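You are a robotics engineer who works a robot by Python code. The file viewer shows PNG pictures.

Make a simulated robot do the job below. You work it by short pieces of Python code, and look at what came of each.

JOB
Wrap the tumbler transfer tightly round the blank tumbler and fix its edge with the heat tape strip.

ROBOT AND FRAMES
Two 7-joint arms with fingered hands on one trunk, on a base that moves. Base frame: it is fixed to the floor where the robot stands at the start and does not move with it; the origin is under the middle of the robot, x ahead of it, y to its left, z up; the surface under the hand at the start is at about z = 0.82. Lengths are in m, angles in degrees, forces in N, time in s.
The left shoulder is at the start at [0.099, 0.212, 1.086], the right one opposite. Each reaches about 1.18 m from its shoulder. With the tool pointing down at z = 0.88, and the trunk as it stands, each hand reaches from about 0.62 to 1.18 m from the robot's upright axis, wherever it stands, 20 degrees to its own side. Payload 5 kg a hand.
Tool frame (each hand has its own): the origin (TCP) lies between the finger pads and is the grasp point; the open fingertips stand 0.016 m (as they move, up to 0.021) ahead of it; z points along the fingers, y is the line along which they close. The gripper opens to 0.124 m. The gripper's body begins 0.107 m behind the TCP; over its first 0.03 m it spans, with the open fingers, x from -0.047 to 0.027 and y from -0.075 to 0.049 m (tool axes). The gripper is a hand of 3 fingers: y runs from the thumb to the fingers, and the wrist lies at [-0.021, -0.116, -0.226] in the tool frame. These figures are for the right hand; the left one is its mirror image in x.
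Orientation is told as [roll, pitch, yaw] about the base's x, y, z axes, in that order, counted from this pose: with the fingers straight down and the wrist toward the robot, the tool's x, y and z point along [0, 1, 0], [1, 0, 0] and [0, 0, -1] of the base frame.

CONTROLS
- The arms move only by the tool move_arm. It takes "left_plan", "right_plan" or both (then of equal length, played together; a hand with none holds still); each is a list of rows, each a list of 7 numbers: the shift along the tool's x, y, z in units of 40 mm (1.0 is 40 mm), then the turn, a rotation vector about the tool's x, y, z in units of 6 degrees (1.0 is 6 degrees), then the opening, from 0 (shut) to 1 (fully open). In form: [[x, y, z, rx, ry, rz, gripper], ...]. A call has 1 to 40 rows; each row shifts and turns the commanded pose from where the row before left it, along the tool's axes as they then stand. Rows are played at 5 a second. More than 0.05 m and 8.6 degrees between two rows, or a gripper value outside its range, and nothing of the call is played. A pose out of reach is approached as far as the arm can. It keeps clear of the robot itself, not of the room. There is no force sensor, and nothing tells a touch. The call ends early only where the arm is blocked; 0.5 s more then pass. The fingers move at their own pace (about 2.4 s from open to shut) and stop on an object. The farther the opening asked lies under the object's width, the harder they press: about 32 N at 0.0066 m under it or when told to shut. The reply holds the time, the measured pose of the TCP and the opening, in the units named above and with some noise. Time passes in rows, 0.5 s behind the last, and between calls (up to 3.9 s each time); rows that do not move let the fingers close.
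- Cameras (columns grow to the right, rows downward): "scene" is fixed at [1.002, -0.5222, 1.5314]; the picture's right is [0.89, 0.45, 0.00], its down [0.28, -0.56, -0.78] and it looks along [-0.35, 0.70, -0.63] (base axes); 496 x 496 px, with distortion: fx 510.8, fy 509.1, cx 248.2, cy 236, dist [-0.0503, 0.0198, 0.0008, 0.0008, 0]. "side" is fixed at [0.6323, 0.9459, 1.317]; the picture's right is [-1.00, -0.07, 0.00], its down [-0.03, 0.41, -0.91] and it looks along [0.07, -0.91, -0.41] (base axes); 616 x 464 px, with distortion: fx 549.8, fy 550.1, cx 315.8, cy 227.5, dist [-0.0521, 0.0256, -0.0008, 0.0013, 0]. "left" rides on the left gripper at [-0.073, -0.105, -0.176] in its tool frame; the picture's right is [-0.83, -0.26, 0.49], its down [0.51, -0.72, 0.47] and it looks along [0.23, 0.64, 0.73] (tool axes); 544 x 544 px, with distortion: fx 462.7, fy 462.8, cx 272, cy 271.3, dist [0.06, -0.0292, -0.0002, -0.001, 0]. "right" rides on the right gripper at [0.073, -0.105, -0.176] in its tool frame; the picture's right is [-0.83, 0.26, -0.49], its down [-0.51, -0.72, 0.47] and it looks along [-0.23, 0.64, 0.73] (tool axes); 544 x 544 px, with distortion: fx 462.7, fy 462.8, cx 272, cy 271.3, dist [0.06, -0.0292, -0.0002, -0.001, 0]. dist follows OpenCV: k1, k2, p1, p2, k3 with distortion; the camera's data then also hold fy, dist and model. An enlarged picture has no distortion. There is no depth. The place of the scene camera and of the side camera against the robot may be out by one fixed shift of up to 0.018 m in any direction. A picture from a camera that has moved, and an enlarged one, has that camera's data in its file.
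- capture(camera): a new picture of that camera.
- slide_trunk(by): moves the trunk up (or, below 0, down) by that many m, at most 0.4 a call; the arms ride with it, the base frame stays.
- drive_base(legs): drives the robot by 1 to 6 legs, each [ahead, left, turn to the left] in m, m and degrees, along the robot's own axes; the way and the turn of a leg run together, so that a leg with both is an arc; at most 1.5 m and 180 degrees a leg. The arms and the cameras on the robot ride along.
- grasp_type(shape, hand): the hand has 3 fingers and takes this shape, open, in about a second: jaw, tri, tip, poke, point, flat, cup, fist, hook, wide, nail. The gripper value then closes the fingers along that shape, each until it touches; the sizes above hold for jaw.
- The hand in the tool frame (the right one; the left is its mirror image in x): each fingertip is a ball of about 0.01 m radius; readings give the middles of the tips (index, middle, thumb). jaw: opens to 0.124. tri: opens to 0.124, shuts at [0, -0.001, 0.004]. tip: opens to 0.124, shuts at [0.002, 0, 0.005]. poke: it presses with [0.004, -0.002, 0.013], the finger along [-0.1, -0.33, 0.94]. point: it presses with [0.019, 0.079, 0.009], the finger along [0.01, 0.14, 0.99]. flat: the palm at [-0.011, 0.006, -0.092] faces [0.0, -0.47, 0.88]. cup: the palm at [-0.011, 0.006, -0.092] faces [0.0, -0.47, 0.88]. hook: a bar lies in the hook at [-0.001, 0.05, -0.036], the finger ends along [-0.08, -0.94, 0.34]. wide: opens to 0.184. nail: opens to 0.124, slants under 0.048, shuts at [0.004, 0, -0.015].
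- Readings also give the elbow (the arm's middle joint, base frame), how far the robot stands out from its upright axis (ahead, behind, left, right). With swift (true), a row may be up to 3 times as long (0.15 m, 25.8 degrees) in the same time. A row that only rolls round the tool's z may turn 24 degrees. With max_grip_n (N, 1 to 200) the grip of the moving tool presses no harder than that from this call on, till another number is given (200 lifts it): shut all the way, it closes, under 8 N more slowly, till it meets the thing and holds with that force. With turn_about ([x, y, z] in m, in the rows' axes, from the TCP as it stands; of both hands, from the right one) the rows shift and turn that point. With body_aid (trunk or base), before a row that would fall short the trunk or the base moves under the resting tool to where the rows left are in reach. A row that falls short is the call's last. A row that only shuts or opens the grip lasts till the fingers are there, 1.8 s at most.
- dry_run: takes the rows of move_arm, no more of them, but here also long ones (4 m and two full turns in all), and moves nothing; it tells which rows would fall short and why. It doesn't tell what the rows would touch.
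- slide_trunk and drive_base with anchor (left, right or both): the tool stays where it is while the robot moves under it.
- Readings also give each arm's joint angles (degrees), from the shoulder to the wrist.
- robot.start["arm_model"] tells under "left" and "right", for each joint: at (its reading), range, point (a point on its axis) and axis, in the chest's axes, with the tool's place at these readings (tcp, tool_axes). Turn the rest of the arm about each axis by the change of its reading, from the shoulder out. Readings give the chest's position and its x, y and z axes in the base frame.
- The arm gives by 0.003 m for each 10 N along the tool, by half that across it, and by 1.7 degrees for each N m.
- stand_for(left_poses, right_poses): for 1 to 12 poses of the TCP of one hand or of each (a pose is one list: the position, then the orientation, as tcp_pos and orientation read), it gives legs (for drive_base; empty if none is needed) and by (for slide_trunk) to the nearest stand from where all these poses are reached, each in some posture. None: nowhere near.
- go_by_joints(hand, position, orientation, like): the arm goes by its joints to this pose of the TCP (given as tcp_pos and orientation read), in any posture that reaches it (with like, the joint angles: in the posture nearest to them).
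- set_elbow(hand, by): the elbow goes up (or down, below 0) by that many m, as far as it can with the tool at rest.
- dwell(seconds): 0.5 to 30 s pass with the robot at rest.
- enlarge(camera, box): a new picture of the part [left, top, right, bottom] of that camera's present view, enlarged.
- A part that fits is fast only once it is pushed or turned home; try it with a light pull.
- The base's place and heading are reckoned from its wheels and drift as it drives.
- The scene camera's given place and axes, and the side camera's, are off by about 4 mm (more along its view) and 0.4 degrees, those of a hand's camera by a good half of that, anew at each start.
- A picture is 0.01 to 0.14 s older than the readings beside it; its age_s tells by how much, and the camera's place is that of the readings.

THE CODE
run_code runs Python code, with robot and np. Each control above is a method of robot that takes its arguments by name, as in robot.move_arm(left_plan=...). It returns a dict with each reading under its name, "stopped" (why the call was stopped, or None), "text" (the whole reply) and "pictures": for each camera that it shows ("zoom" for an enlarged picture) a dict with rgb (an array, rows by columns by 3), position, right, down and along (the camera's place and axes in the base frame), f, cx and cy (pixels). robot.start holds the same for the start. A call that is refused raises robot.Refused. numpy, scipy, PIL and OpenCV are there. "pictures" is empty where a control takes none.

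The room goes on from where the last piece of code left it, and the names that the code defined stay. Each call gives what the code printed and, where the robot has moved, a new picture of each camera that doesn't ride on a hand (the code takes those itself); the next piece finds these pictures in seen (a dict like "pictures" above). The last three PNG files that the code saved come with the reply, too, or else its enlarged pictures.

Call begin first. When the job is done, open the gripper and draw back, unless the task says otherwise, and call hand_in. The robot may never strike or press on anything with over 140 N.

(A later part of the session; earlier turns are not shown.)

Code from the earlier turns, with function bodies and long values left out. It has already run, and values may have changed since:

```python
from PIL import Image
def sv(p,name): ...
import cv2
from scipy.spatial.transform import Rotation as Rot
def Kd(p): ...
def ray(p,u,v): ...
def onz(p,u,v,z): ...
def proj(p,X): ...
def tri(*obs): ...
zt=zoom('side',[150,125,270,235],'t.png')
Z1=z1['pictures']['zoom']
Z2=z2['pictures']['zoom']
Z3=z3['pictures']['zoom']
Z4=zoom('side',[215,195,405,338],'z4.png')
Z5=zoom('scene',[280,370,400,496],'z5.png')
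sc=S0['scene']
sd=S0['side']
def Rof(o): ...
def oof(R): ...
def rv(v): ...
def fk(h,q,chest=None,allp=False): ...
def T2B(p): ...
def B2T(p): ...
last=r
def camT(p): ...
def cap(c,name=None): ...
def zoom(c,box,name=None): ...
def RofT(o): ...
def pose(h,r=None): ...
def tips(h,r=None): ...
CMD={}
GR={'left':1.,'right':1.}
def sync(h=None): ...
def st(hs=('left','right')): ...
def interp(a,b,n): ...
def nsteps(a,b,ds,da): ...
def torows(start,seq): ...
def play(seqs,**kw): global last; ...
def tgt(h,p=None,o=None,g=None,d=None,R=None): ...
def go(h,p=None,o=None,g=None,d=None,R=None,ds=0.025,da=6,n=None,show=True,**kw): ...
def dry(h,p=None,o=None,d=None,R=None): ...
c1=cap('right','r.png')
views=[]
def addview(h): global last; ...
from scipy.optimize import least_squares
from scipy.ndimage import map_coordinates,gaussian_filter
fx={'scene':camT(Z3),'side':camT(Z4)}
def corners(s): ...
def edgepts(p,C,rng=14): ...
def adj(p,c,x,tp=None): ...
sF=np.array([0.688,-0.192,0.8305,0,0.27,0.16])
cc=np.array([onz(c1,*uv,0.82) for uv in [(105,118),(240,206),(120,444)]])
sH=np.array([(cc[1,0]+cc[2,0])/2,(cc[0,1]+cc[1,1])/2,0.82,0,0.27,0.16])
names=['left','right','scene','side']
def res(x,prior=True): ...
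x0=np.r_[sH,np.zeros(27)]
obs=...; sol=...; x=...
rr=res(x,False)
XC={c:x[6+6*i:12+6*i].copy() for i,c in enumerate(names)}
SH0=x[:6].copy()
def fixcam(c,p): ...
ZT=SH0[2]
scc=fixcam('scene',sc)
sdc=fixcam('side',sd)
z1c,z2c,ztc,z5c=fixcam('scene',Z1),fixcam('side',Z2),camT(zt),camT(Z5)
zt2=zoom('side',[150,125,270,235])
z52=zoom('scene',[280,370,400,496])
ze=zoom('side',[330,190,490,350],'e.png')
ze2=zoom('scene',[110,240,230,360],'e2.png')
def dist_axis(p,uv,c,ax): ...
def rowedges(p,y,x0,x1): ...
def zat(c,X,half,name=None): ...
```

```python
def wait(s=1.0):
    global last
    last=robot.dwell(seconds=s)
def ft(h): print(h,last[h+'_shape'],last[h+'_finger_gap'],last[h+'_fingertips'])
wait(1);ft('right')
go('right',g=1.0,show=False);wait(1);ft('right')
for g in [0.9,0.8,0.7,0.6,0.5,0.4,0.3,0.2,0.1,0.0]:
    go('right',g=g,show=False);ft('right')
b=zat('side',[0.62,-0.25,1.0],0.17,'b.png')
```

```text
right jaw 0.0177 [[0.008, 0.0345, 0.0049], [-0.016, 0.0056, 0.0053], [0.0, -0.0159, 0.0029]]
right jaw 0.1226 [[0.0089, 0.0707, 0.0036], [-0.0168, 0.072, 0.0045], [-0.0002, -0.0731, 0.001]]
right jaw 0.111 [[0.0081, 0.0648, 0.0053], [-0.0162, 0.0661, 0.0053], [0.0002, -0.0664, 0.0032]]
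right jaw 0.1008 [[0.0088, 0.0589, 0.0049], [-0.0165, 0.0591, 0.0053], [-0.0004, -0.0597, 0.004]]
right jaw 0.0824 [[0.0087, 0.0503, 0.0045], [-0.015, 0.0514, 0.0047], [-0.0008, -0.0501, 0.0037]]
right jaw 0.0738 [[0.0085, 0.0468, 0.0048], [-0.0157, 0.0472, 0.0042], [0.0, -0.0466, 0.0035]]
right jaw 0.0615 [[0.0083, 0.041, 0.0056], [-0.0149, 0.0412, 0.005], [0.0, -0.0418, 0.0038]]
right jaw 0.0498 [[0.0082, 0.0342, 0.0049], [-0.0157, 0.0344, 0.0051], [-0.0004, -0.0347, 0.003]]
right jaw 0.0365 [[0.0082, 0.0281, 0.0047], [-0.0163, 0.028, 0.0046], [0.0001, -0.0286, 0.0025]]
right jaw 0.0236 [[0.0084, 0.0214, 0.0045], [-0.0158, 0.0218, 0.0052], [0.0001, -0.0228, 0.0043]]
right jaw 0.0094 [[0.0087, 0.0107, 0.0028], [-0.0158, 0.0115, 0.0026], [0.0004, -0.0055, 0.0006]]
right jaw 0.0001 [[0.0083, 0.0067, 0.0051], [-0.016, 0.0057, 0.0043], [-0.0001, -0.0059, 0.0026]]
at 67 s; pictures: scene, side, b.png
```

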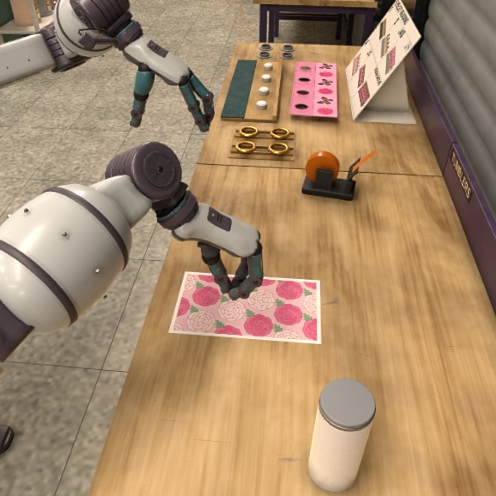

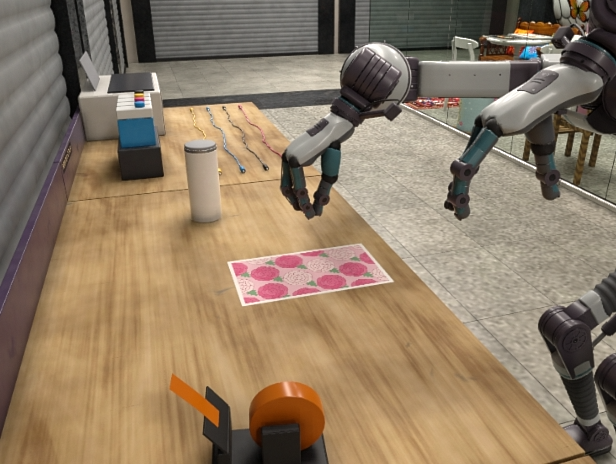

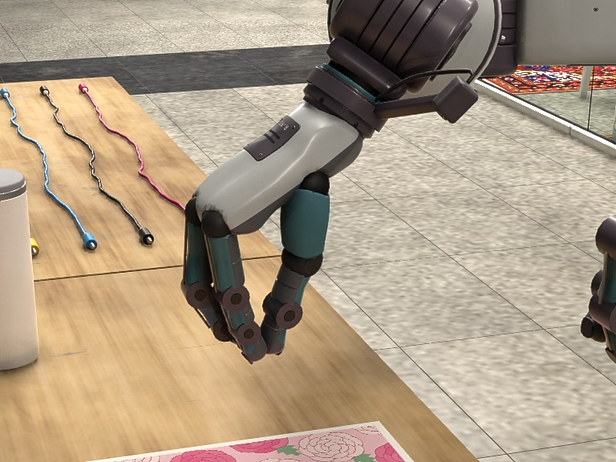

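```python
go('right',g=0.7,show=False)
go('right',[0.72,-0.195,0.85],[0,0,0])
for z in [0.842,0.839,0.838,0.837,0.836,0.835,0.834]:
    go('right',[0.72,-0.195,z],show=False);p,R=pose('right');print(z,p,np.round(oof(R),1),last['right_fingertips'],tips('right')[:,2]-ZT)
a=zat('side',[0.70,-0.2,0.86],0.09,'a.png')
```

```text
right p [ 0.7192 -0.1943  0.8499] o [0.  0.1 0.2] gap 0.0884 err mm [-0.8  0.7 -0.1] deg [-0.   0.1  0.2] q [119.0, 23.9, -81.5, 84.2, -128.8, 76.1, -118.6]
0.842 [ 0.7177 -0.1946  0.8425] [0.  0.  0.2] [[0.0081, 0.0526, 0.0053], [-0.0147, 0.0535, 0.0049], [0.0001, -0.0559, 0.0033]] [0.0155 0.0159 0.0175]
0.839 [ 0.719  -0.1957  0.8388] [0.  0.  0.2] [[0.0081, 0.0526, 0.0053], [-0.0147, 0.0535, 0.0049], [0.0001, -0.0559, 0.0033]] [0.0118 0.0122 0.0138]
0.838 [ 0.718  -0.1953  0.8378] [0.  0.  0.2] [[0.0081, 0.0526, 0.0053], [-0.0147, 0.0535, 0.0049], [0.0001, -0.0559, 0.0033]] [0.0108 0.0112 0.0128]
0.837 [ 0.7179 -0.1952  0.8379] [0.  0.  0.2] [[0.0081, 0.0526, 0.0053], [-0.0147, 0.0535, 0.0049], [0.0001, -0.0559, 0.0033]] [0.0109 0.0113 0.0129]
0.836 [ 0.7186 -0.1949  0.8368] [0.  0.  0.2] [[0.0081, 0.0526, 0.0053], [-0.0147, 0.0535, 0.0049], [0.0001, -0.0559, 0.0033]] [0.0098 0.0102 0.0118]
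0.835 [ 0.7187 -0.1932  0.8355] [0.  0.  0.2] [[0.0081, 0.0526, 0.0053], [-0.0163, 0.0528, 0.0047], [0.0001, -0.0559, 0.0033]] [0.0085 0.0091 0.0105]
0.834 [ 0.7192 -0.1938  0.8366] [-0.  -0.2  0.1] [[0.0081, 0.0526, 0.0053], [-0.0143, 0.0533, 0.0054], [0.0001, -0.0559, 0.0033]] [0.0098 0.0097 0.0114]
at 73 s; pictures: scene, side, a.png
```

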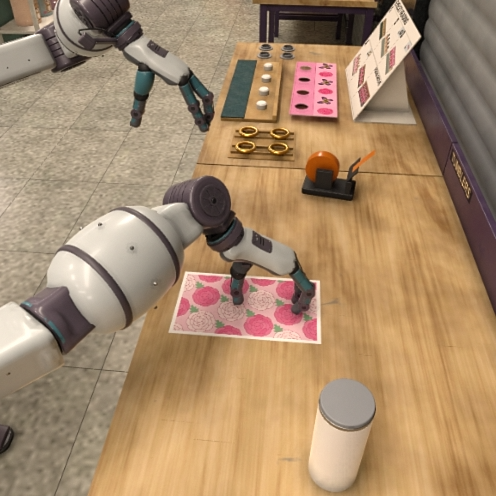

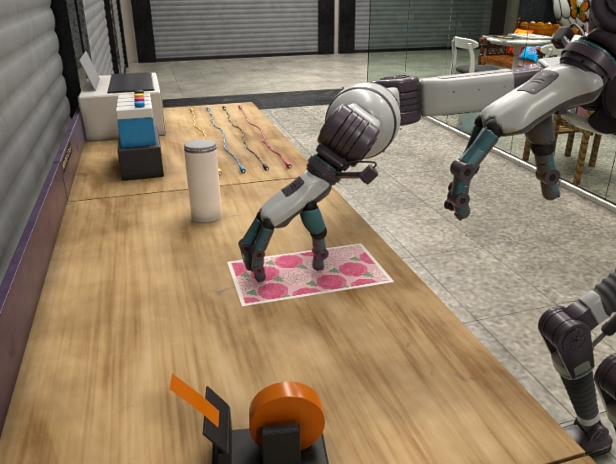

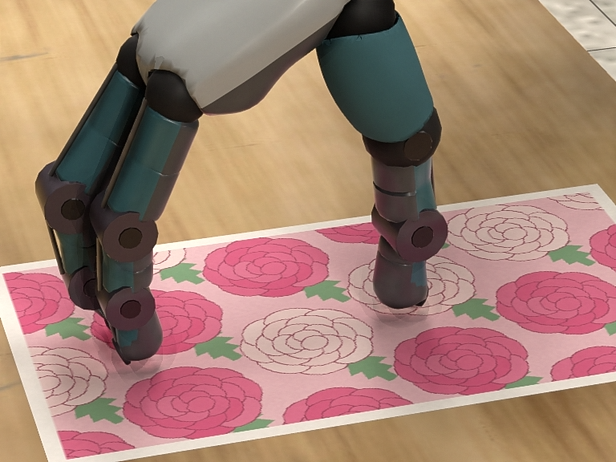

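```python
go('right',d=[0,0,0.0005],show=False)
go('right',d=[-0.04,0,0],ds=0.005)
a=zat('side',[0.64,-0.2,0.84],0.13,'a.png')
```

```text
right p [ 0.6785 -0.1945  0.8364] o [-0.   0.1  0.1] gap 0.0655 err mm [-1.5  0.5  1.9] deg [-0.   0.1  0.1] q [117.8, 26.6, -82.2, 91.7, -130.6, 78.0, -114.0]
at 75 s; pictures: scene, side, a.png
```

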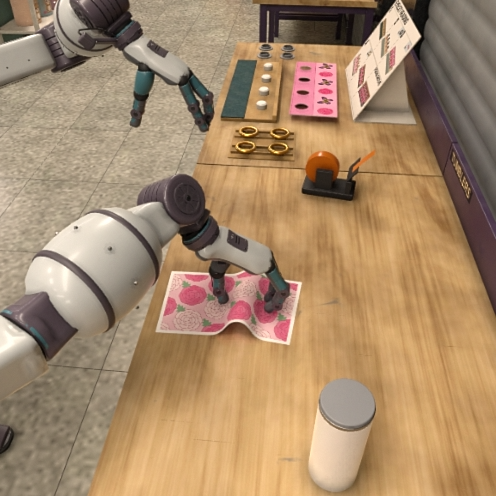

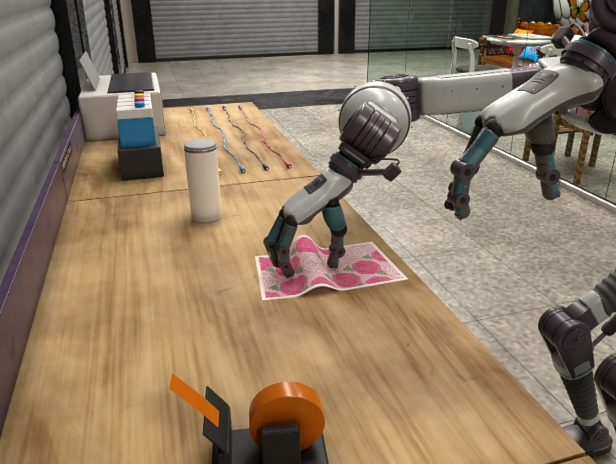

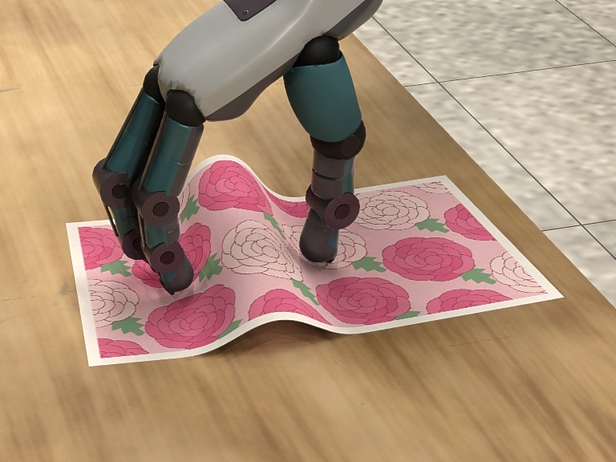

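```python
ft('right')
go('right',d=[0,0,0.002],n=2);ft('right')
go('right',d=[0,0,0.006],n=3);ft('right')
go('right',d=[0,0,0.03],n=3);ft('right')
a=zat('side',[0.64,-0.2,0.84],0.13,'a.png')
```

```text
right jaw 0.0655 [[0.0081, 0.0415, 0.005], [-0.015, 0.043, 0.0054], [0.0006, -0.0419, 0.0037]]
right p [ 0.6784 -0.1948  0.8367] o [-0.   0.1  0.1] gap 0.0641 err mm [-1.6  0.2  0.2] deg [-0.   0.1  0.1] q [117.8, 26.6, -82.2, 91.8, -130.5, 78.1, -114.1]
right jaw 0.0641 [[0.0073, 0.0412, 0.0051], [-0.0148, 0.0425, 0.0047], [0.0005, -0.0429, 0.0042]]
right p [ 0.6787 -0.1943  0.8432] o [-0.   0.1  0.1] gap 0.0862 err mm [-1.3  0.7  0.7] deg [-0.   0.1  0.1] q [118.2, 26.6, -82.0, 91.8, -130.2, 78.4, -114.2]
right jaw 0.0862 [[0.0086, 0.0518, 0.0048], [-0.0156, 0.0515, 0.0049], [0.0004, -0.054, 0.0034]]
right p [ 0.6793 -0.1966  0.8732] o [-0.   0.1  0.1] gap 0.0881 err mm [-0.7 -1.6  0.7] deg [-0.   0.1  0.1] q [120.1, 26.6, -81.0, 91.8, -128.3, 79.9, -115.2]
right jaw 0.0881 [[0.0083, 0.0528, 0.0053], [-0.0145, 0.0533, 0.0047], [0.0002, -0.0553, 0.0038]]
at 78 s; pictures: scene, side, a.png
```

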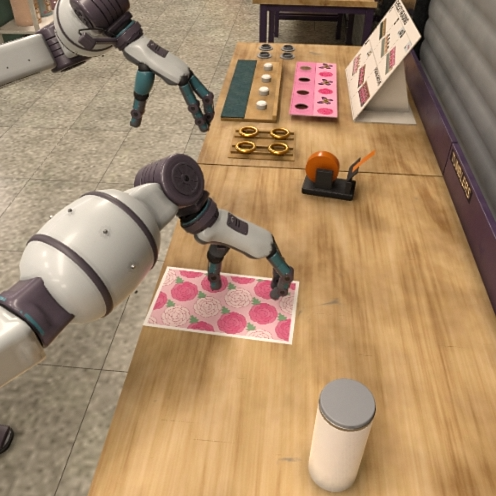

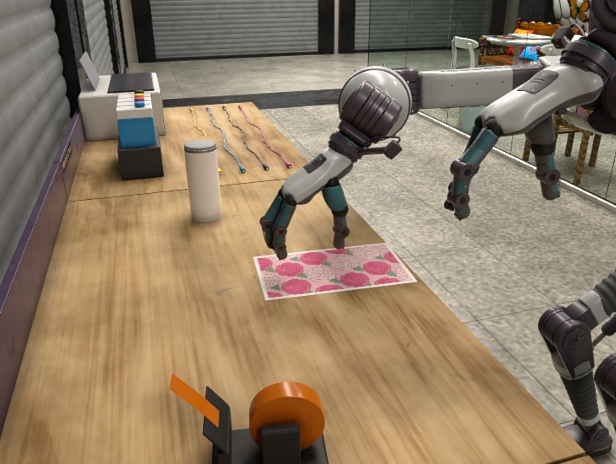

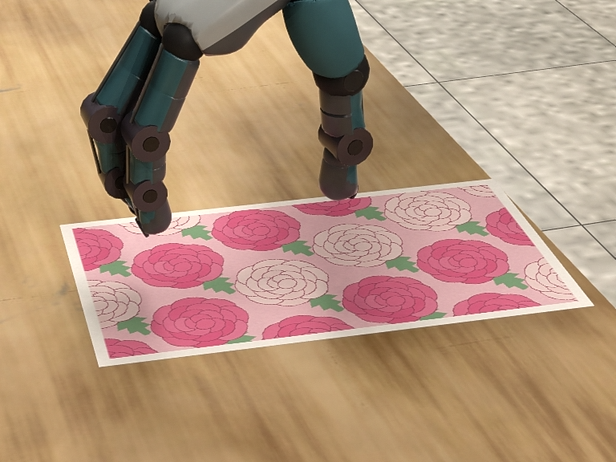

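```python
go('right',g=1.0,show=False)
go('right',[0.68,-0.33,0.93],[0,0,0])
SH=SH0.copy();SH[0]-=0.05
def sheetpose(s0,rngs=(30,10,5),use=(0,1,2,3),cams=('scene','side')):
    ps=[zat(c,[s0[0],s0[1],ZT],0.17) for c in cams];s=s0.copy()
    for rg in rngs:
        ob=[(p,[e for e in edgepts(p,corners(s),rg) if e[0] in use]) for p in ps]
        def f(y):
            t=s.copy();t[[0,1,3]]=y;C=corners(t);o=[]
            for p,E in ob:
                for i,uv in E:
                    d=C[(i+1)%4]-C[i];d/=np.linalg.norm(d);o.append(np.cross(onz(p,*uv,ZT)-C[i],d)[2]*1000)
            return o
        so=least_squares(f,s[[0,1,3]],loss='cauchy',f_scale=max(0.5,rg/10),x_scale=[.01,.01,.05]);s[[0,1,3]]=so.x
    print('sheet',s[:2],'deg',round(np.degrees(s[3]),2),'med res',np.median(np.abs(so.fun)));return s,ps
SH,ps=sheetpose(SH)
def overlay(p,pts,name,col=(0,255,0),lines=False):
    im=np.ascontiguousarray(np.asarray(p['rgb']).astype(np.uint8)).copy();uv=proj(p,pts)
    if lines: cv2.polylines(im,[np.round(uv*16).astype(np.int32)],False,col,1,cv2.LINE_AA,4)
    else:
        for a in uv: cv2.circle(im,tuple(int(round(k*16)) for k in a),32,col,1,cv2.LINE_AA,4)
    if name: Image.fromarray(im).save(name)
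    q=dict(p);q['rgb']=im;return q
overlay(ps[1],corners(SH),'a.png');
```

```text
right p [ 0.6773 -0.329   0.932 ] o [ 0.1 -0.2  0.2] gap 0.118 err mm [-2.7  1.   2. ] deg [ 0.1 -0.2  0.2] q [122.7, 39.3, -77.4, 95.9, -121.7, 79.1, -124.5]
Traceback (most recent call last):
  File "code15", line 17, in <module>
    SH,ps=sheetpose(SH)
          ~~~~~~~~~^^^^
  File "code15", line 8, in sheetpose
    ob=[(p,[e for e in edgepts(p,corners(s),rg) if e[0] in use]) for p in ps]
                       ~~~~~~~^^^^^^^^^^^^^^^^^
  File "code8", line 20, in edgepts
    k=np.where(g>0.5*g.max())[0][0]
      ~~~~~~~~~~~~~~~~~~~~~~~~~~^^^
IndexError: index 0 is out of bounds for axis 0 with size 0
at 85 s; pictures: scene, side, 099_zoom.png, 100_zoom.png
```

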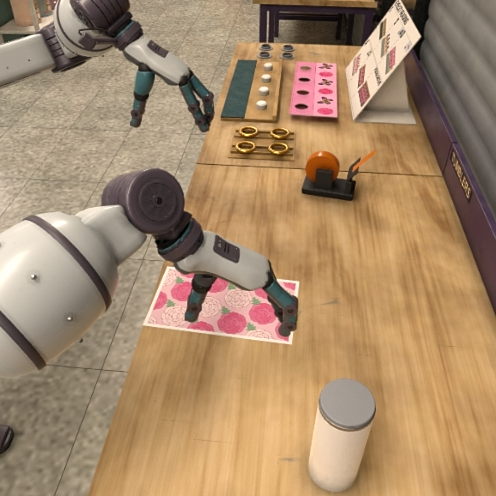

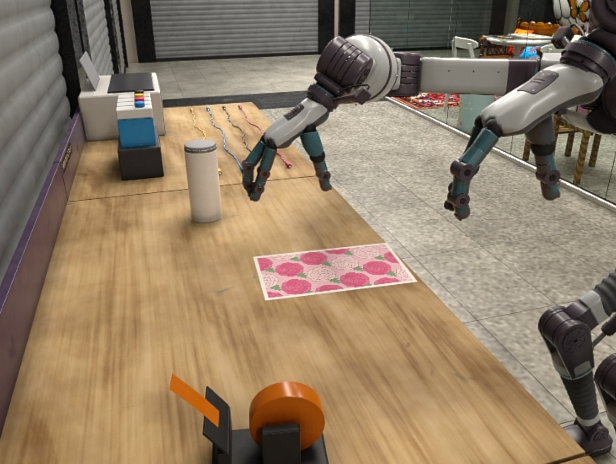

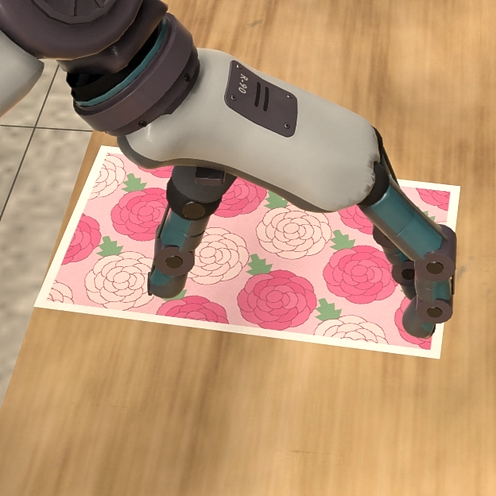

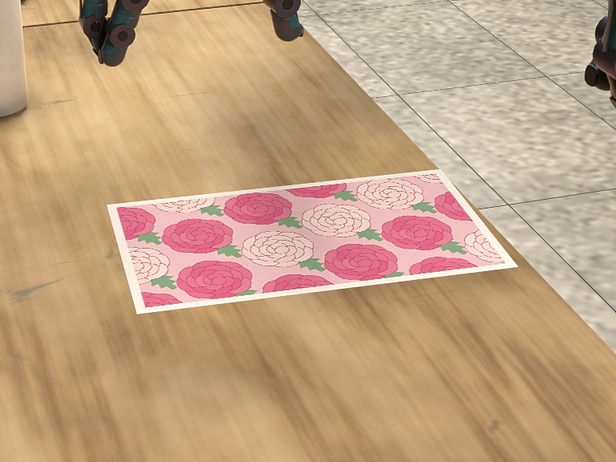

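```python
def edgepts(p,C,rng=14):
    im=np.asarray(p['rgb']).astype(float);B=gaussian_filter(im[...,2],0.7);H,Wd=B.shape;out=[]
    cen=proj(p,C.mean(0))[0]
    for i in range(4):
        for t in np.linspace(0.08,0.92,15):
            X=C[i]*(1-t)+C[(i+1)%4]*t;a,b=proj(p,[X,X+(C[(i+1)%4]-C[i])*0.01])
            n=np.array([-(b-a)[1],(b-a)[0]]);n/=np.linalg.norm(n)
            if n@(cen-a)<0:n=-n
            s=np.arange(-rng,rng+.01,.25);P=a+np.outer(s,n)
            if P.min()<3 or P[:,0].max()>Wd-4 or P[:,1].max()>H-4: continue
            v=map_coordinates(B,[P[:,1],P[:,0]],order=1);g=np.gradient(v)
            if g.max()<3: continue
            k=np.where(g>0.5*g.max())[0][0]
            while k+1<len(g) and g[k+1]>=g[k]:k+=1
            lo,hi=max(0,k-5),min(len(g),k+6);w=np.clip(g[lo:hi],0,None)
            if v[min(k+8,len(v)-1)]<170: continue
            out.append((i,a+n*(w@s[lo:hi]/w.sum())))
    return out
SH[3]=np.radians(-4)
SH,ps=sheetpose(SH)
def overlay(p,pts,name=None,col=(0,255,0),lines=False):
    im=np.ascontiguousarray(np.asarray(p['rgb']).astype(np.uint8)).copy();uv=proj(p,pts)
    if lines: cv2.polylines(im,[np.round(uv*16).astype(np.int32)],False,col,1,cv2.LINE_AA,4)
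    else:
        for a in uv: cv2.circle(im,tuple(int(round(k*16)) for k in a),32,col,1,cv2.LINE_AA,4)
    if name: Image.fromarray(im).save(name)
    q=dict(p);q['rgb']=im;return q
wait(0.5);ft('right')
def fmid(h): 
    t=np.array(last[h+'_fingertips']);return (t[0]+t[1])/2
def gof(h,P,o,loc=None,**kw):
    R=Rof(o) if np.shape(o)==(3,) else o
    loc=fmid(h) if loc is None else np.array(loc)
    return go(h,np.array(P)-R@loc,R=R,**kw)
fm=fmid('right')
gof('right',[SH[0],SH[1],ZT+0.03],[0,10,0],fm)
gof('right',[SH[0],SH[1],ZT+0.012],[0,10,0],fm,ds=0.01)
print(tips('right'))
gof('right',[SH[0],SH[1],ZT+0.009],[0,10,0],fm);print(tips('right'));ft('right')
gof('right',[SH[0]-0.02,SH[1],ZT+0.009],[0,10,2],fm,ds=0.004);ft('right')
a=zat('side',[0.60,-0.2,0.84],0.13,'a.png')
```

```text
sheet [ 0.6379 -0.1938] deg -4.38 med res 0.10302560289108782
right jaw 0.118 [[0.0093, 0.0719, 0.0035], [-0.0156, 0.0719, 0.0053], [-0.0002, -0.072, 0.0019]]
right p [ 0.5663 -0.188   0.87  ] o [-0.1 10.2  0.2] gap 0.118 err mm [-1.6  2.6  1.5] deg [-0.1  0.2  0.2] q [119.9, 29.4, -79.7, 103.6, -119.1, 89.8, -109.2]
right p [ 0.566  -0.1892  0.8518] o [-0.1 10.3  0.2] gap 0.118 err mm [-1.9  1.4  1.3] deg [-0.1  0.3  0.2] q [118.7, 29.5, -80.5, 103.6, -120.3, 88.8, -108.9]
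[[ 0.6361 -0.1797  0.8355]
 [ 0.6359 -0.2046  0.8338]
 [ 0.4948 -0.1897  0.8628]]
right p [ 0.5666 -0.1891  0.8479] o [-0.1 10.2  0.2] gap 0.118 err mm [-1.3  1.5  0.4] deg [-0.1  0.2  0.2] q [118.5, 29.6, -80.6, 103.7, -120.5, 88.5, -108.9]
[[ 0.6367 -0.1796  0.8317]
 [ 0.6365 -0.2045  0.83  ]
 [ 0.4954 -0.1896  0.8588]]
right jaw 0.118 [[0.0093, 0.0719, 0.0035], [-0.0156, 0.0719, 0.0053], [-0.0002, -0.072, 0.0019]]
right p [ 0.5465 -0.1913  0.849 ] o [0.  9.7 1.9] gap 0.118 err mm [-1.3  1.8  1.5] deg [ 0.  -0.3 -0.1] q [118.2, 30.9, -80.7, 107.1, -120.9, 88.6, -108.4]
right jaw 0.118 [[0.0093, 0.0719, 0.0035], [-0.0156, 0.0719, 0.0053], [-0.0002, -0.072, 0.0019]]
at 94 s; pictures: scene, side, a.png
```

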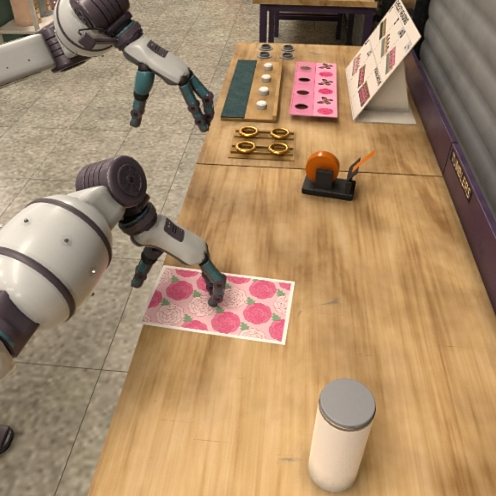

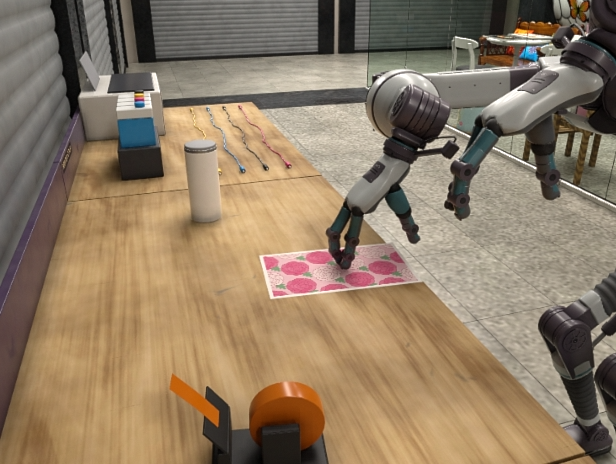

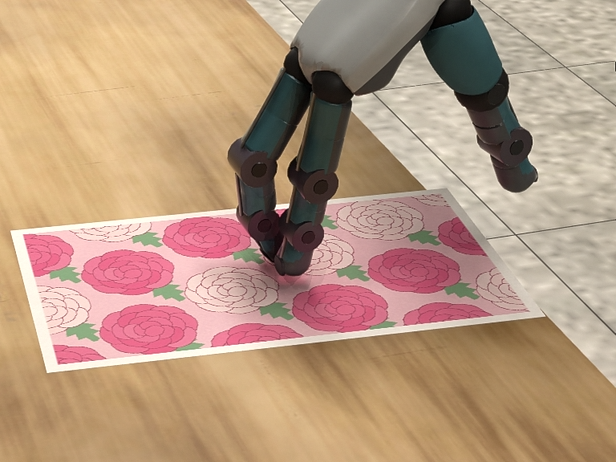

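```python
SH[0]-=0.012
SH,ps=sheetpose(SH,use=(0,1,2))
P=np.array([0.6179,-0.1938,ZT+0.008])
gof('right',P,[0,10,2],fm)
gof('right',P+[-0.015,0,0],[0,10,4],fm,ds=0.003);ft('right')
SH[0]-=0.012
SH,ps=sheetpose(SH,use=(0,1,2))
sv(ps[1],'a.png')
```

```text
sheet [ 0.6273 -0.1931] deg -5.51 med res 0.07821605609707044
right p [ 0.5467 -0.1915  0.8485] o [-0.1  9.8  1.9] gap 0.1168 err mm [-1.1  1.6  2. ] deg [-0.1 -0.2 -0.1] q [118.2, 30.9, -80.7, 107.1, -120.8, 88.6, -108.5]
right p [ 0.5326 -0.1945  0.8484] o [-0.3  9.7  3.9] gap 0.1177 err mm [-0.2  1.1  1.9] deg [-0.3 -0.3 -0. ] q [118.1, 32.1, -80.7, 109.5, -120.5, 88.4, -109.3]
right jaw 0.1177 [[0.0093, 0.0719, 0.0035], [-0.0147, 0.0714, 0.0049], [-0.0002, -0.072, 0.0019]]
sheet [ 0.6129 -0.1942] deg -6.55 med res 0.20851568300228954
at 100 s; pictures: scene, side, a.png
```

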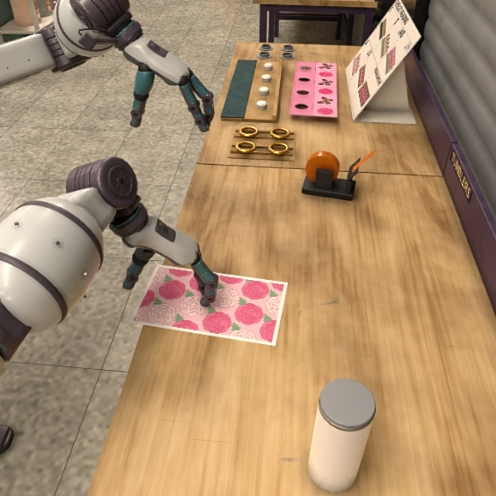

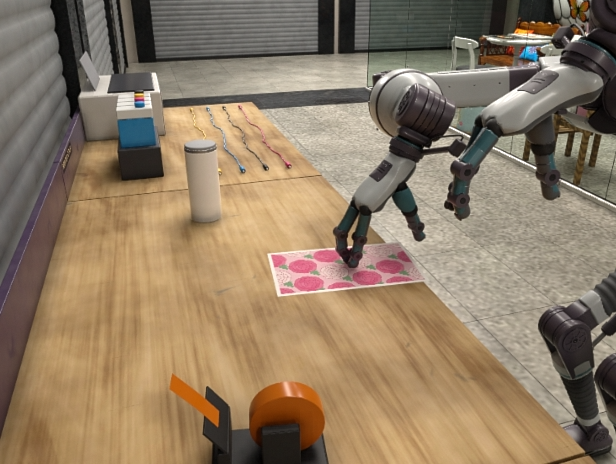

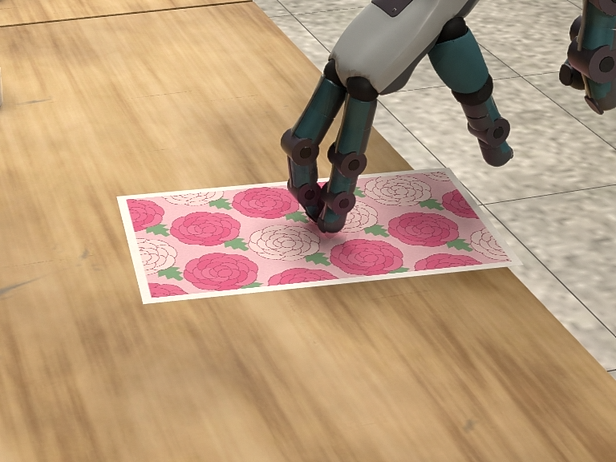

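```python
go('right',d=[0,0,0.015],show=False)
P=np.array([SH[0]+0.01,SH[1]+0.055,ZT+0.008])
gof('right',P+[0,0,0.015],[0,10,0],fm,show=False)
gof('right',P,[0,10,0],fm,ds=0.005)
for k in range(4):
    go('right',d=[-0.007,0,0],ds=0.003,show=False)
    SH[0]-=0.006;SH[3]+=0.02
    SH,ps=sheetpose(SH,use=(0,1,2),rngs=(14,8,5))
    if SH[3]>np.radians(-0.8): break
sv(ps[1],'a.png')
```

```text
right p [ 0.5517 -0.135   0.8482] o [-0.1 10.1  0.3] gap 0.1177 err mm [-1.1  1.   1.7] deg [-0.1  0.1  0.3] q [118.8, 24.1, -81.3, 102.7, -121.3, 90.5, -105.0]
sheet [ 0.6074 -0.1945] deg -4.76 med res 0.085795281762468
sheet [ 0.6025 -0.1944] deg -2.89 med res 0.10843915358771469
sheet [ 0.5966 -0.1962] deg -0.63 med res 0.13024044498638856
at 110 s; pictures: scene, side, a.png
```

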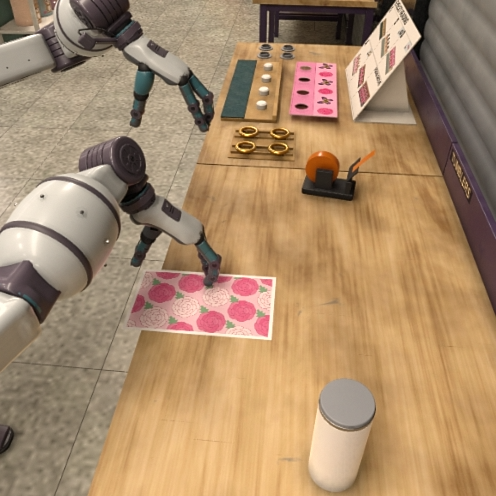

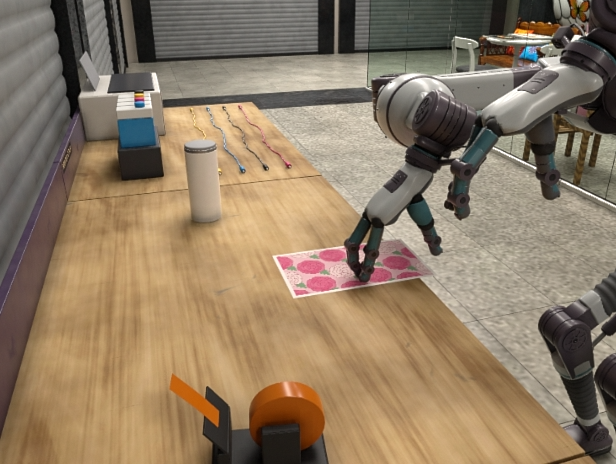

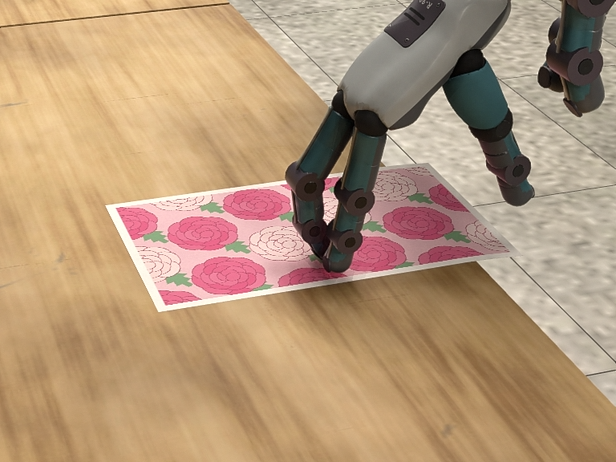

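```python
go('right',d=[0,0,0.015],show=False)
P=np.array([SH[0]+0.01,SH[1]+0.016,ZT+0.008])
gof('right',P+[0,0,0.015],[0,10,0],fm,show=False)
gof('right',P,[0,10,0],fm,ds=0.005,show=False)
go('right',d=[-0.009,0,0],ds=0.003,show=False)
go('right',d=[0,0,0.03],ds=0.01,show=False)
go('right',[0.62,-0.36,1.08],[-20,0,0])
SH[0]-=0.008
SH,ps=sheetpose(SH,use=(0,1,2),rngs=(14,8,5))
def dryseq(h,wps,ds=0.12,da=25):
    a=(*CMD[h],GR[h]);seq=[];idx=[]
    for p,o in wps:
        b=(np.array(p,float),Rof(o) if np.shape(o)==(3,) else o,GR[h]);seq+=interp(a,b,nsteps(a,b,ds,da));a=b;idx.append(len(seq))
    r=robot.dry_run(**{h+'_plan':torows(CMD[h],seq)});print(idx,r['text'])
dryseq('right',[([0.828,-0.42,1.03],[-45,0,0]),([0.828,-0.504,0.935],[-45,0,0]),([0.828,-0.504,1.0],[-45,0,0]),([0.65,-0.3,1.0],[0,0,0]),([0.58,-0.22,0.95],[45,0,0]),([0.58,-0.22,0.855],[45,0,0])])
dryseq('left',[([0.40,-0.19,0.95],[0,-45,0]),([0.38,-0.19,0.76],[0,-45,0]),([0.44,-0.19,0.76],[0,-45,0]),([0.48,-0.19,0.82],[0,-45,0]),([0.53,-0.19,0.88],[0,-20,0]),([0.64,-0.19,0.855],[0,0,0]),([0.66,-0.19,0.855],[0,32,0])])
pr=cap('right','r.png')
```

```text
right p [ 0.6179 -0.3582  1.0807] o [-20.1   0.4  -0.1] gap 0.1177 err mm [-2.1  1.8  0.7] deg [-0.1  0.4 -0.1] q [137.4, 36.5, -79.9, 99.4, -119.8, 101.0, -132.0]
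sheet [ 0.588  -0.1952] deg -0.18 med res 0.14826350818695616
[2, 4, 5, 8, 10, 11] every row is in reach
right fingertips at the last pose, as now bent (base frame): [[0.682, 0.041, 0.859], [0.688, 0.026, 0.842], [0.551, -0.018, 0.855]]
[3, 5, 6, 7, 8, 9, 11] left hand would fall short: row 2, 3, 4, 5, 6, 7 (row 2: joint 4 at its end (1 is at the shoulder); short by 0.041 m and 6.0 degrees; another posture of the arm reaches the last pose; with body_aid the robot looks for a place from which the rows are in reach)
left fingertips at the last pose, as now bent (base frame): [[0.742, 0.076, 0.814], [0.733, 0.1, 0.812], [0.626, 0.041, 0.891]]
at 121 s; pictures: scene, side, r.png
```

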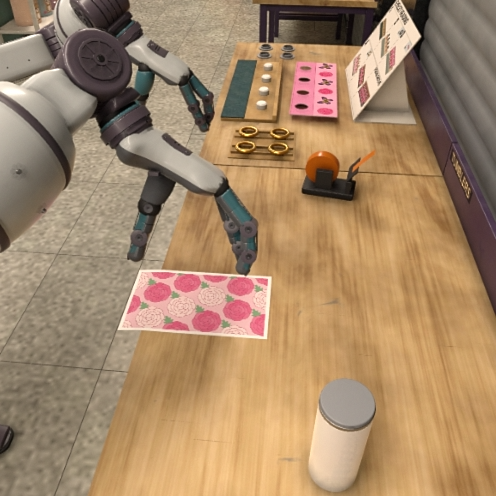

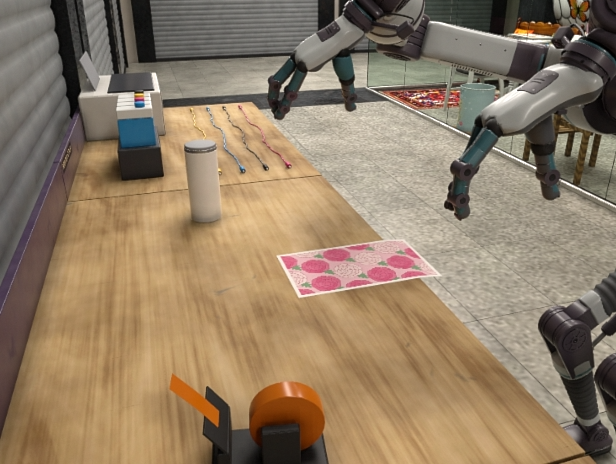

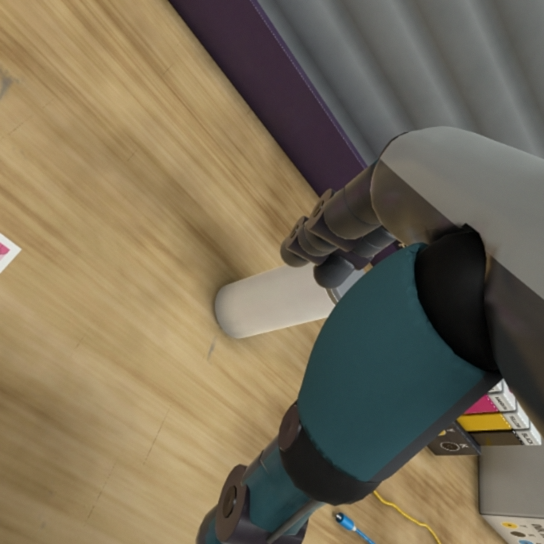

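```python
def circ(c,ax,r,n=48):
    ax=np.array(ax,float);ax/=np.linalg.norm(ax);a=np.cross(ax,[1,0,0] if abs(ax[0])<.9 else [0,1,0]);a/=np.linalg.norm(a);b=np.cross(ax,a)
    t=np.linspace(0,2*np.pi,n);return np.array(c)+r*(np.outer(np.cos(t),a)+np.outer(np.sin(t),b))
TU0=np.array([0.8283,-0.504]);RAD=0.0337
ims=[]
for p in [zat('side',[*TU0,0.905],0.10),zat('scene',[*TU0,0.905],0.10),zoom('right',[200,220,380,400])]:
    for z in (ZT+0.001,ZT+0.160,ZT+0.168):
        p=overlay(p,circ([*TU0,z],[0,0,1],RAD,24))
    ims.append(p)
for i,p in enumerate(ims): sv(p,f'{i}.png')
dryseq('left',[([0.45,-0.05,0.95],[0,-30,0]),([0.40,-0.15,0.78],[0,-75,0]),([0.40,-0.19,0.73],[0,-75,0]),([0.455,-0.19,0.73],[0,-75,0]),([0.455,-0.19,0.78],[0,-65,0]),([0.49,-0.19,0.81],[0,-45,0]),([0.53,-0.19,0.88],[0,-25,0]),([0.64,-0.19,0.855],[0,-25,0]),([0.66,-0.19,0.875],[0,40,0])])
```

```text
[2, 4, 5, 6, 7, 8, 9, 10, 13] left hand would fall short: row 2, 3, 4, 5, 6, 7, 8 (row 2: joint 4 at its end (1 is at the shoulder); short by 0.026 m and 5.0 degrees; another posture of the arm reaches the last pose; with body_aid the robot looks for a place from which the rows are in reach)
left fingertips at the last pose, as now bent (base frame): [[0.736, 0.074, 0.826], [0.727, 0.097, 0.824], [0.631, 0.043, 0.919]]
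at 124 s; pictures: scene, side, 0.png, 1.png, 2.png
```

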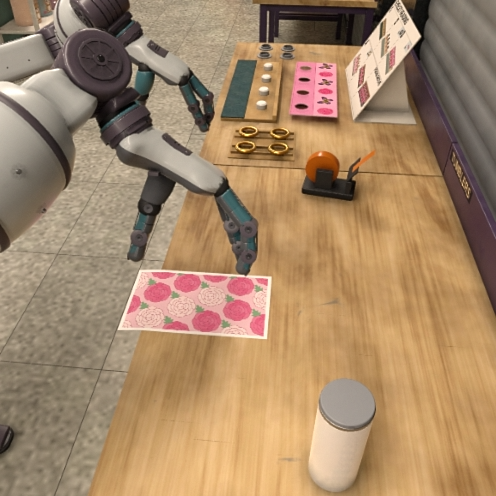

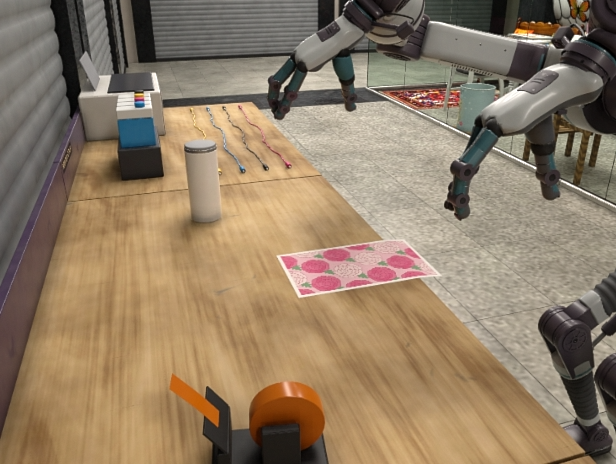

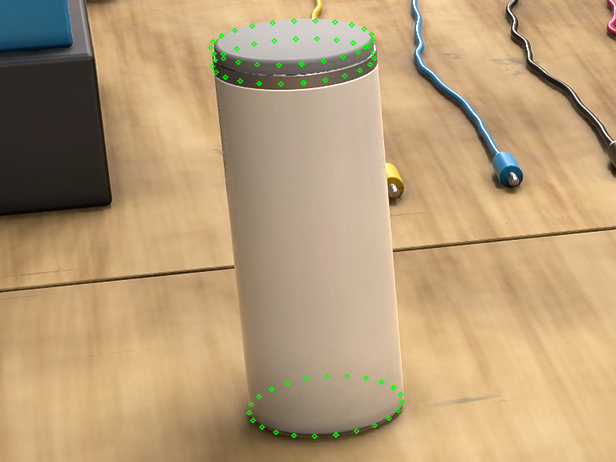

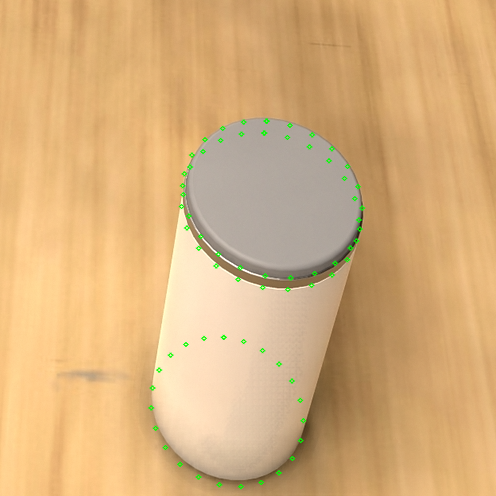

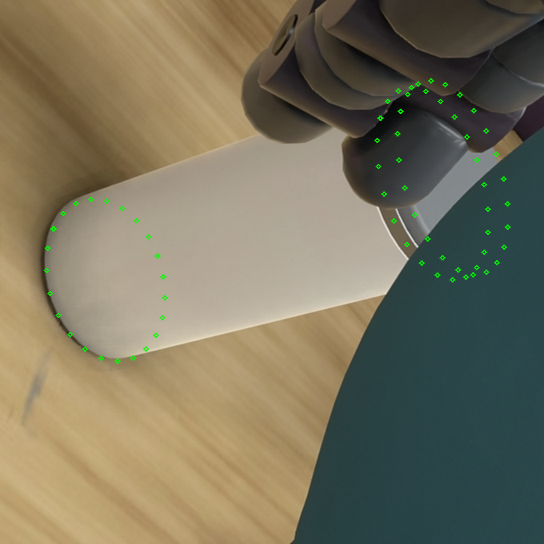

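```python
RAD=0.0335
go('right',d=[0,0,-0.08],show=False);go('left',d=[0.02,0,-0.08],show=False)
last=robot.slide_trunk(by=0.13);sync();st();print(last['chest position'],last['chest axes'],last['trunk travel left (down, up)'],last['robot x, y, heading'])
LSEQ=[([0.48,-0.05,0.98],[0,-10,0]),([0.42,-0.10,0.82],[0,-45,0]),([0.41,-0.19,0.73],[0,-75,0]),([0.455,-0.19,0.73],[0,-75,0]),([0.455,-0.19,0.78],[0,-65,0]),([0.49,-0.19,0.81],[0,-45,0]),([0.53,-0.19,0.88],[0,-25,0]),([0.64,-0.19,0.855],[0,-25,0]),([0.66,-0.19,0.875],[0,40,0])]
dryseq('left',LSEQ)
dryseq('right',[([0.828,-0.42,1.03],[-45,0,0]),([0.828,-0.504,0.935],[-45,0,0]),([0.828,-0.504,1.0],[-45,0,0]),([0.65,-0.3,1.0],[0,0,0]),([0.58,-0.22,0.95],[45,0,0]),([0.58,-0.22,0.855],[45,0,0])])
```

```text
left p [0.5217 0.0814 1.0976] o [-0.2 -0.2 -0.1] gap 0.1235 err mm [0. 0. 0.] deg [0. 0. 0.] q [88.0, 53.7, -35.8, 117.3, 56.1, -97.7, 43.8]
right p [ 0.6201 -0.3577  1.1303] o [-20.3  -0.1  -0. ] gap 0.1177 err mm [0. 0. 0.] deg [0. 0. 0.] q [126.3, 36.9, -83.6, 99.6, -124.2, 95.7, -129.5]
[-0.0572, -0.232, 1.2251] [[0.8184, 0.3079, -0.4851], [-0.3522, 0.9359, 0.0], [0.4541, 0.1709, 0.8744]] [-0.409, 0.154] [-0.1145, -0.2541, 20.7]
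[2, 4, 6, 7, 8, 9, 10, 11, 14] every row is in reach
left fingertips at the last pose, as now bent (base frame): [[0.734, 0.073, 0.826], [0.725, 0.096, 0.825], [0.63, 0.042, 0.92]]
[2, 4, 5, 8, 10, 11] every row is in reach
right fingertips at the last pose, as now bent (base frame): [[0.681, 0.039, 0.86], [0.688, 0.025, 0.842], [0.551, -0.02, 0.856]]
at 132 s; pictures: scene, side
```

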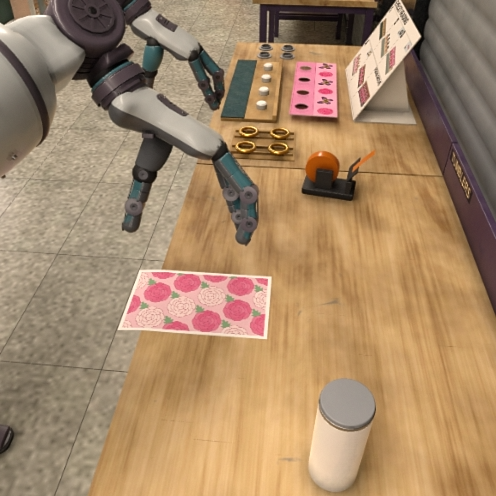

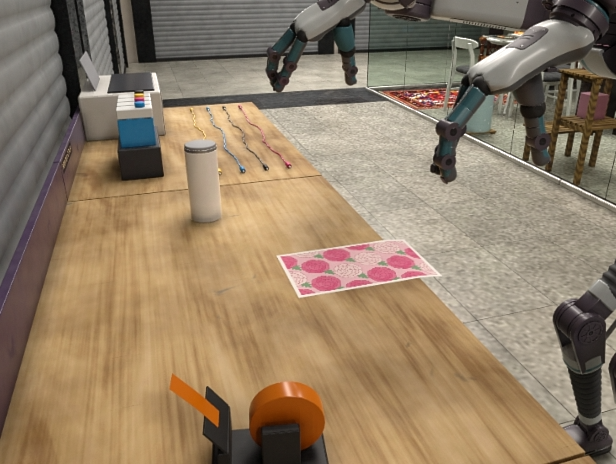

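```python
GL=np.array([-0.004,0,0.005])
G0=np.array([*TU0,ZT+0.105])
Rg=Rof([-45,0,0])
gof('right',G0-Rg[:,2]*0.13,Rg,GL)
gof('right',G0-Rg[:,2]*0.06,Rg,GL,ds=0.015)
gof('right',G0,Rg,GL,ds=0.01)
def avgpose(h,n=4):
    ps=[];Rs=[]
    for i in range(n):
        wait(0.5);p,R=pose(h);ps.append(p);Rs.append(R)
    return np.mean(ps,0),Rot.from_matrix(np.array(Rs)).mean().as_matrix()
p,R=avgpose('right');print(p+R@GL-G0,oof(R))
a=zat('side',[*TU0,0.93],0.11,'a.png');b=zat('scene',[*TU0,0.93],0.11,'b.png');cap('right','r.png');
```

```text
right p [ 0.8277 -0.4036  1.0187] o [-44.8   0.7  -0.2] gap 0.1177 err mm [-0.6  2.1 -0.6] deg [ 0.2  0.7 -0.2] q [121.4, 15.4, -98.5, 54.8, -138.8, 80.5, -149.9]
right p [ 0.8259 -0.4564  0.9701] o [-44.9   0.6  -0.1] gap 0.1177 err mm [-2.4 -1.2  0.3] deg [ 0.1  0.6 -0.1] q [118.9, 19.8, -100.1, 57.0, -140.6, 76.5, -148.1]
right p [ 0.8258 -0.4966  0.9261] o [-44.8   0.6  -0.1] gap 0.1177 err mm [-2.5  1.  -1.3] deg [ 0.2  0.6 -0.1] q [116.7, 22.5, -100.6, 57.0, -142.2, 73.1, -147.4]
[-0.0017  0.0017 -0.0008] [-44.725   0.525  -0.125]
at 142 s; pictures: scene, side, a.png, b.png, r.png
```

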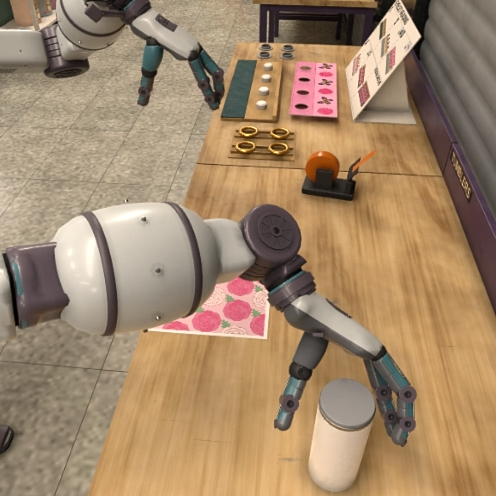

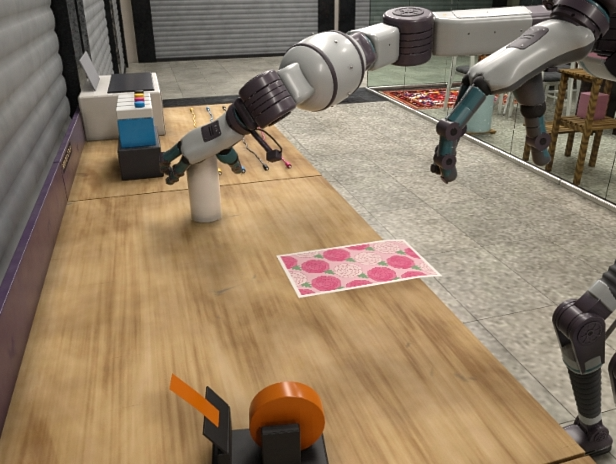

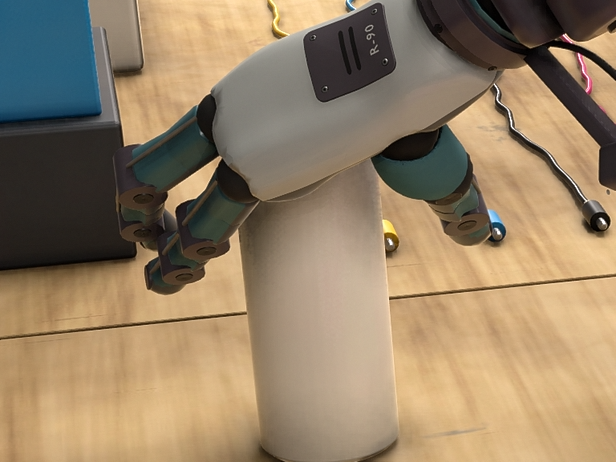

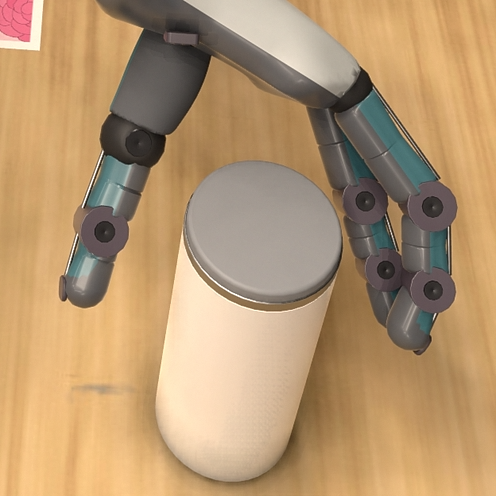

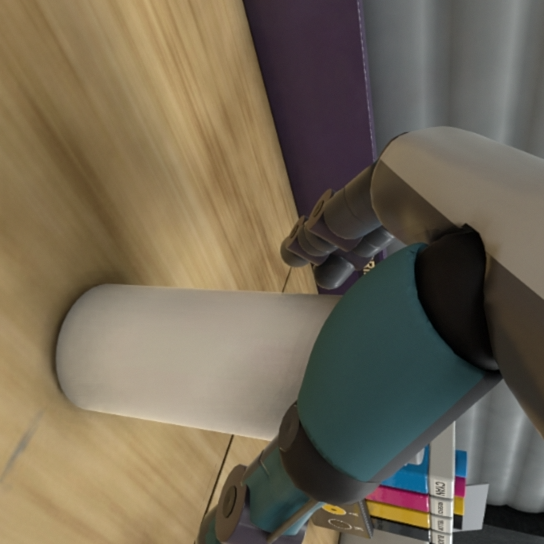

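```python
go('right',d=[0.0015,-0.002,0],show=False)
for g in [0.85,0.7,0.6]:
    go('right',g=g,show=False);ft('right')
go('right',g=0.48,show=False,max_grip_n=25);wait(0.5);ft('right')
print(tips('right')-G0)
go('right',d=[0,0,0.02],ds=0.006);ft('right')
a=zat('side',[*TU0,0.93],0.11,'a.png');b=zat('scene',[*TU0,0.93],0.11,'b.png')
```

```text
right jaw 0.1068 [[0.0083, 0.0616, 0.0055], [-0.015, 0.0621, 0.0056], [-0.0001, -0.063, 0.0043]]
right jaw 0.088 [[0.0073, 0.0531, 0.0045], [-0.0148, 0.0534, 0.0049], [-0.0005, -0.0553, 0.0036]]
right jaw 0.0735 [[0.0084, 0.0473, 0.0055], [-0.0161, 0.0469, 0.0049], [0.0, -0.0461, 0.0044]]
right jaw 0.0612 [[0.0092, 0.0417, 0.0055], [-0.016, 0.0403, 0.0049], [-0.0002, -0.0425, 0.0035]]
[[ 0.0402  0.0079 -0.0097]
 [ 0.0389 -0.0096  0.0084]
 [-0.0439  0.0027 -0.0011]]
right p [ 0.8273 -0.4995  0.9467] o [-44.7   0.5   0.1] gap 0.0617 err mm [-2.5  0.1 -0.7] deg [0.3 0.5 0.1] q [118.0, 22.9, -100.3, 57.3, -141.4, 73.6, -148.6]
right jaw 0.0617 [[0.0077, 0.041, 0.0048], [-0.0146, 0.0402, 0.0049], [-0.0002, -0.0425, 0.0035]]
at 152 s; pictures: scene, side, a.png, b.png
```

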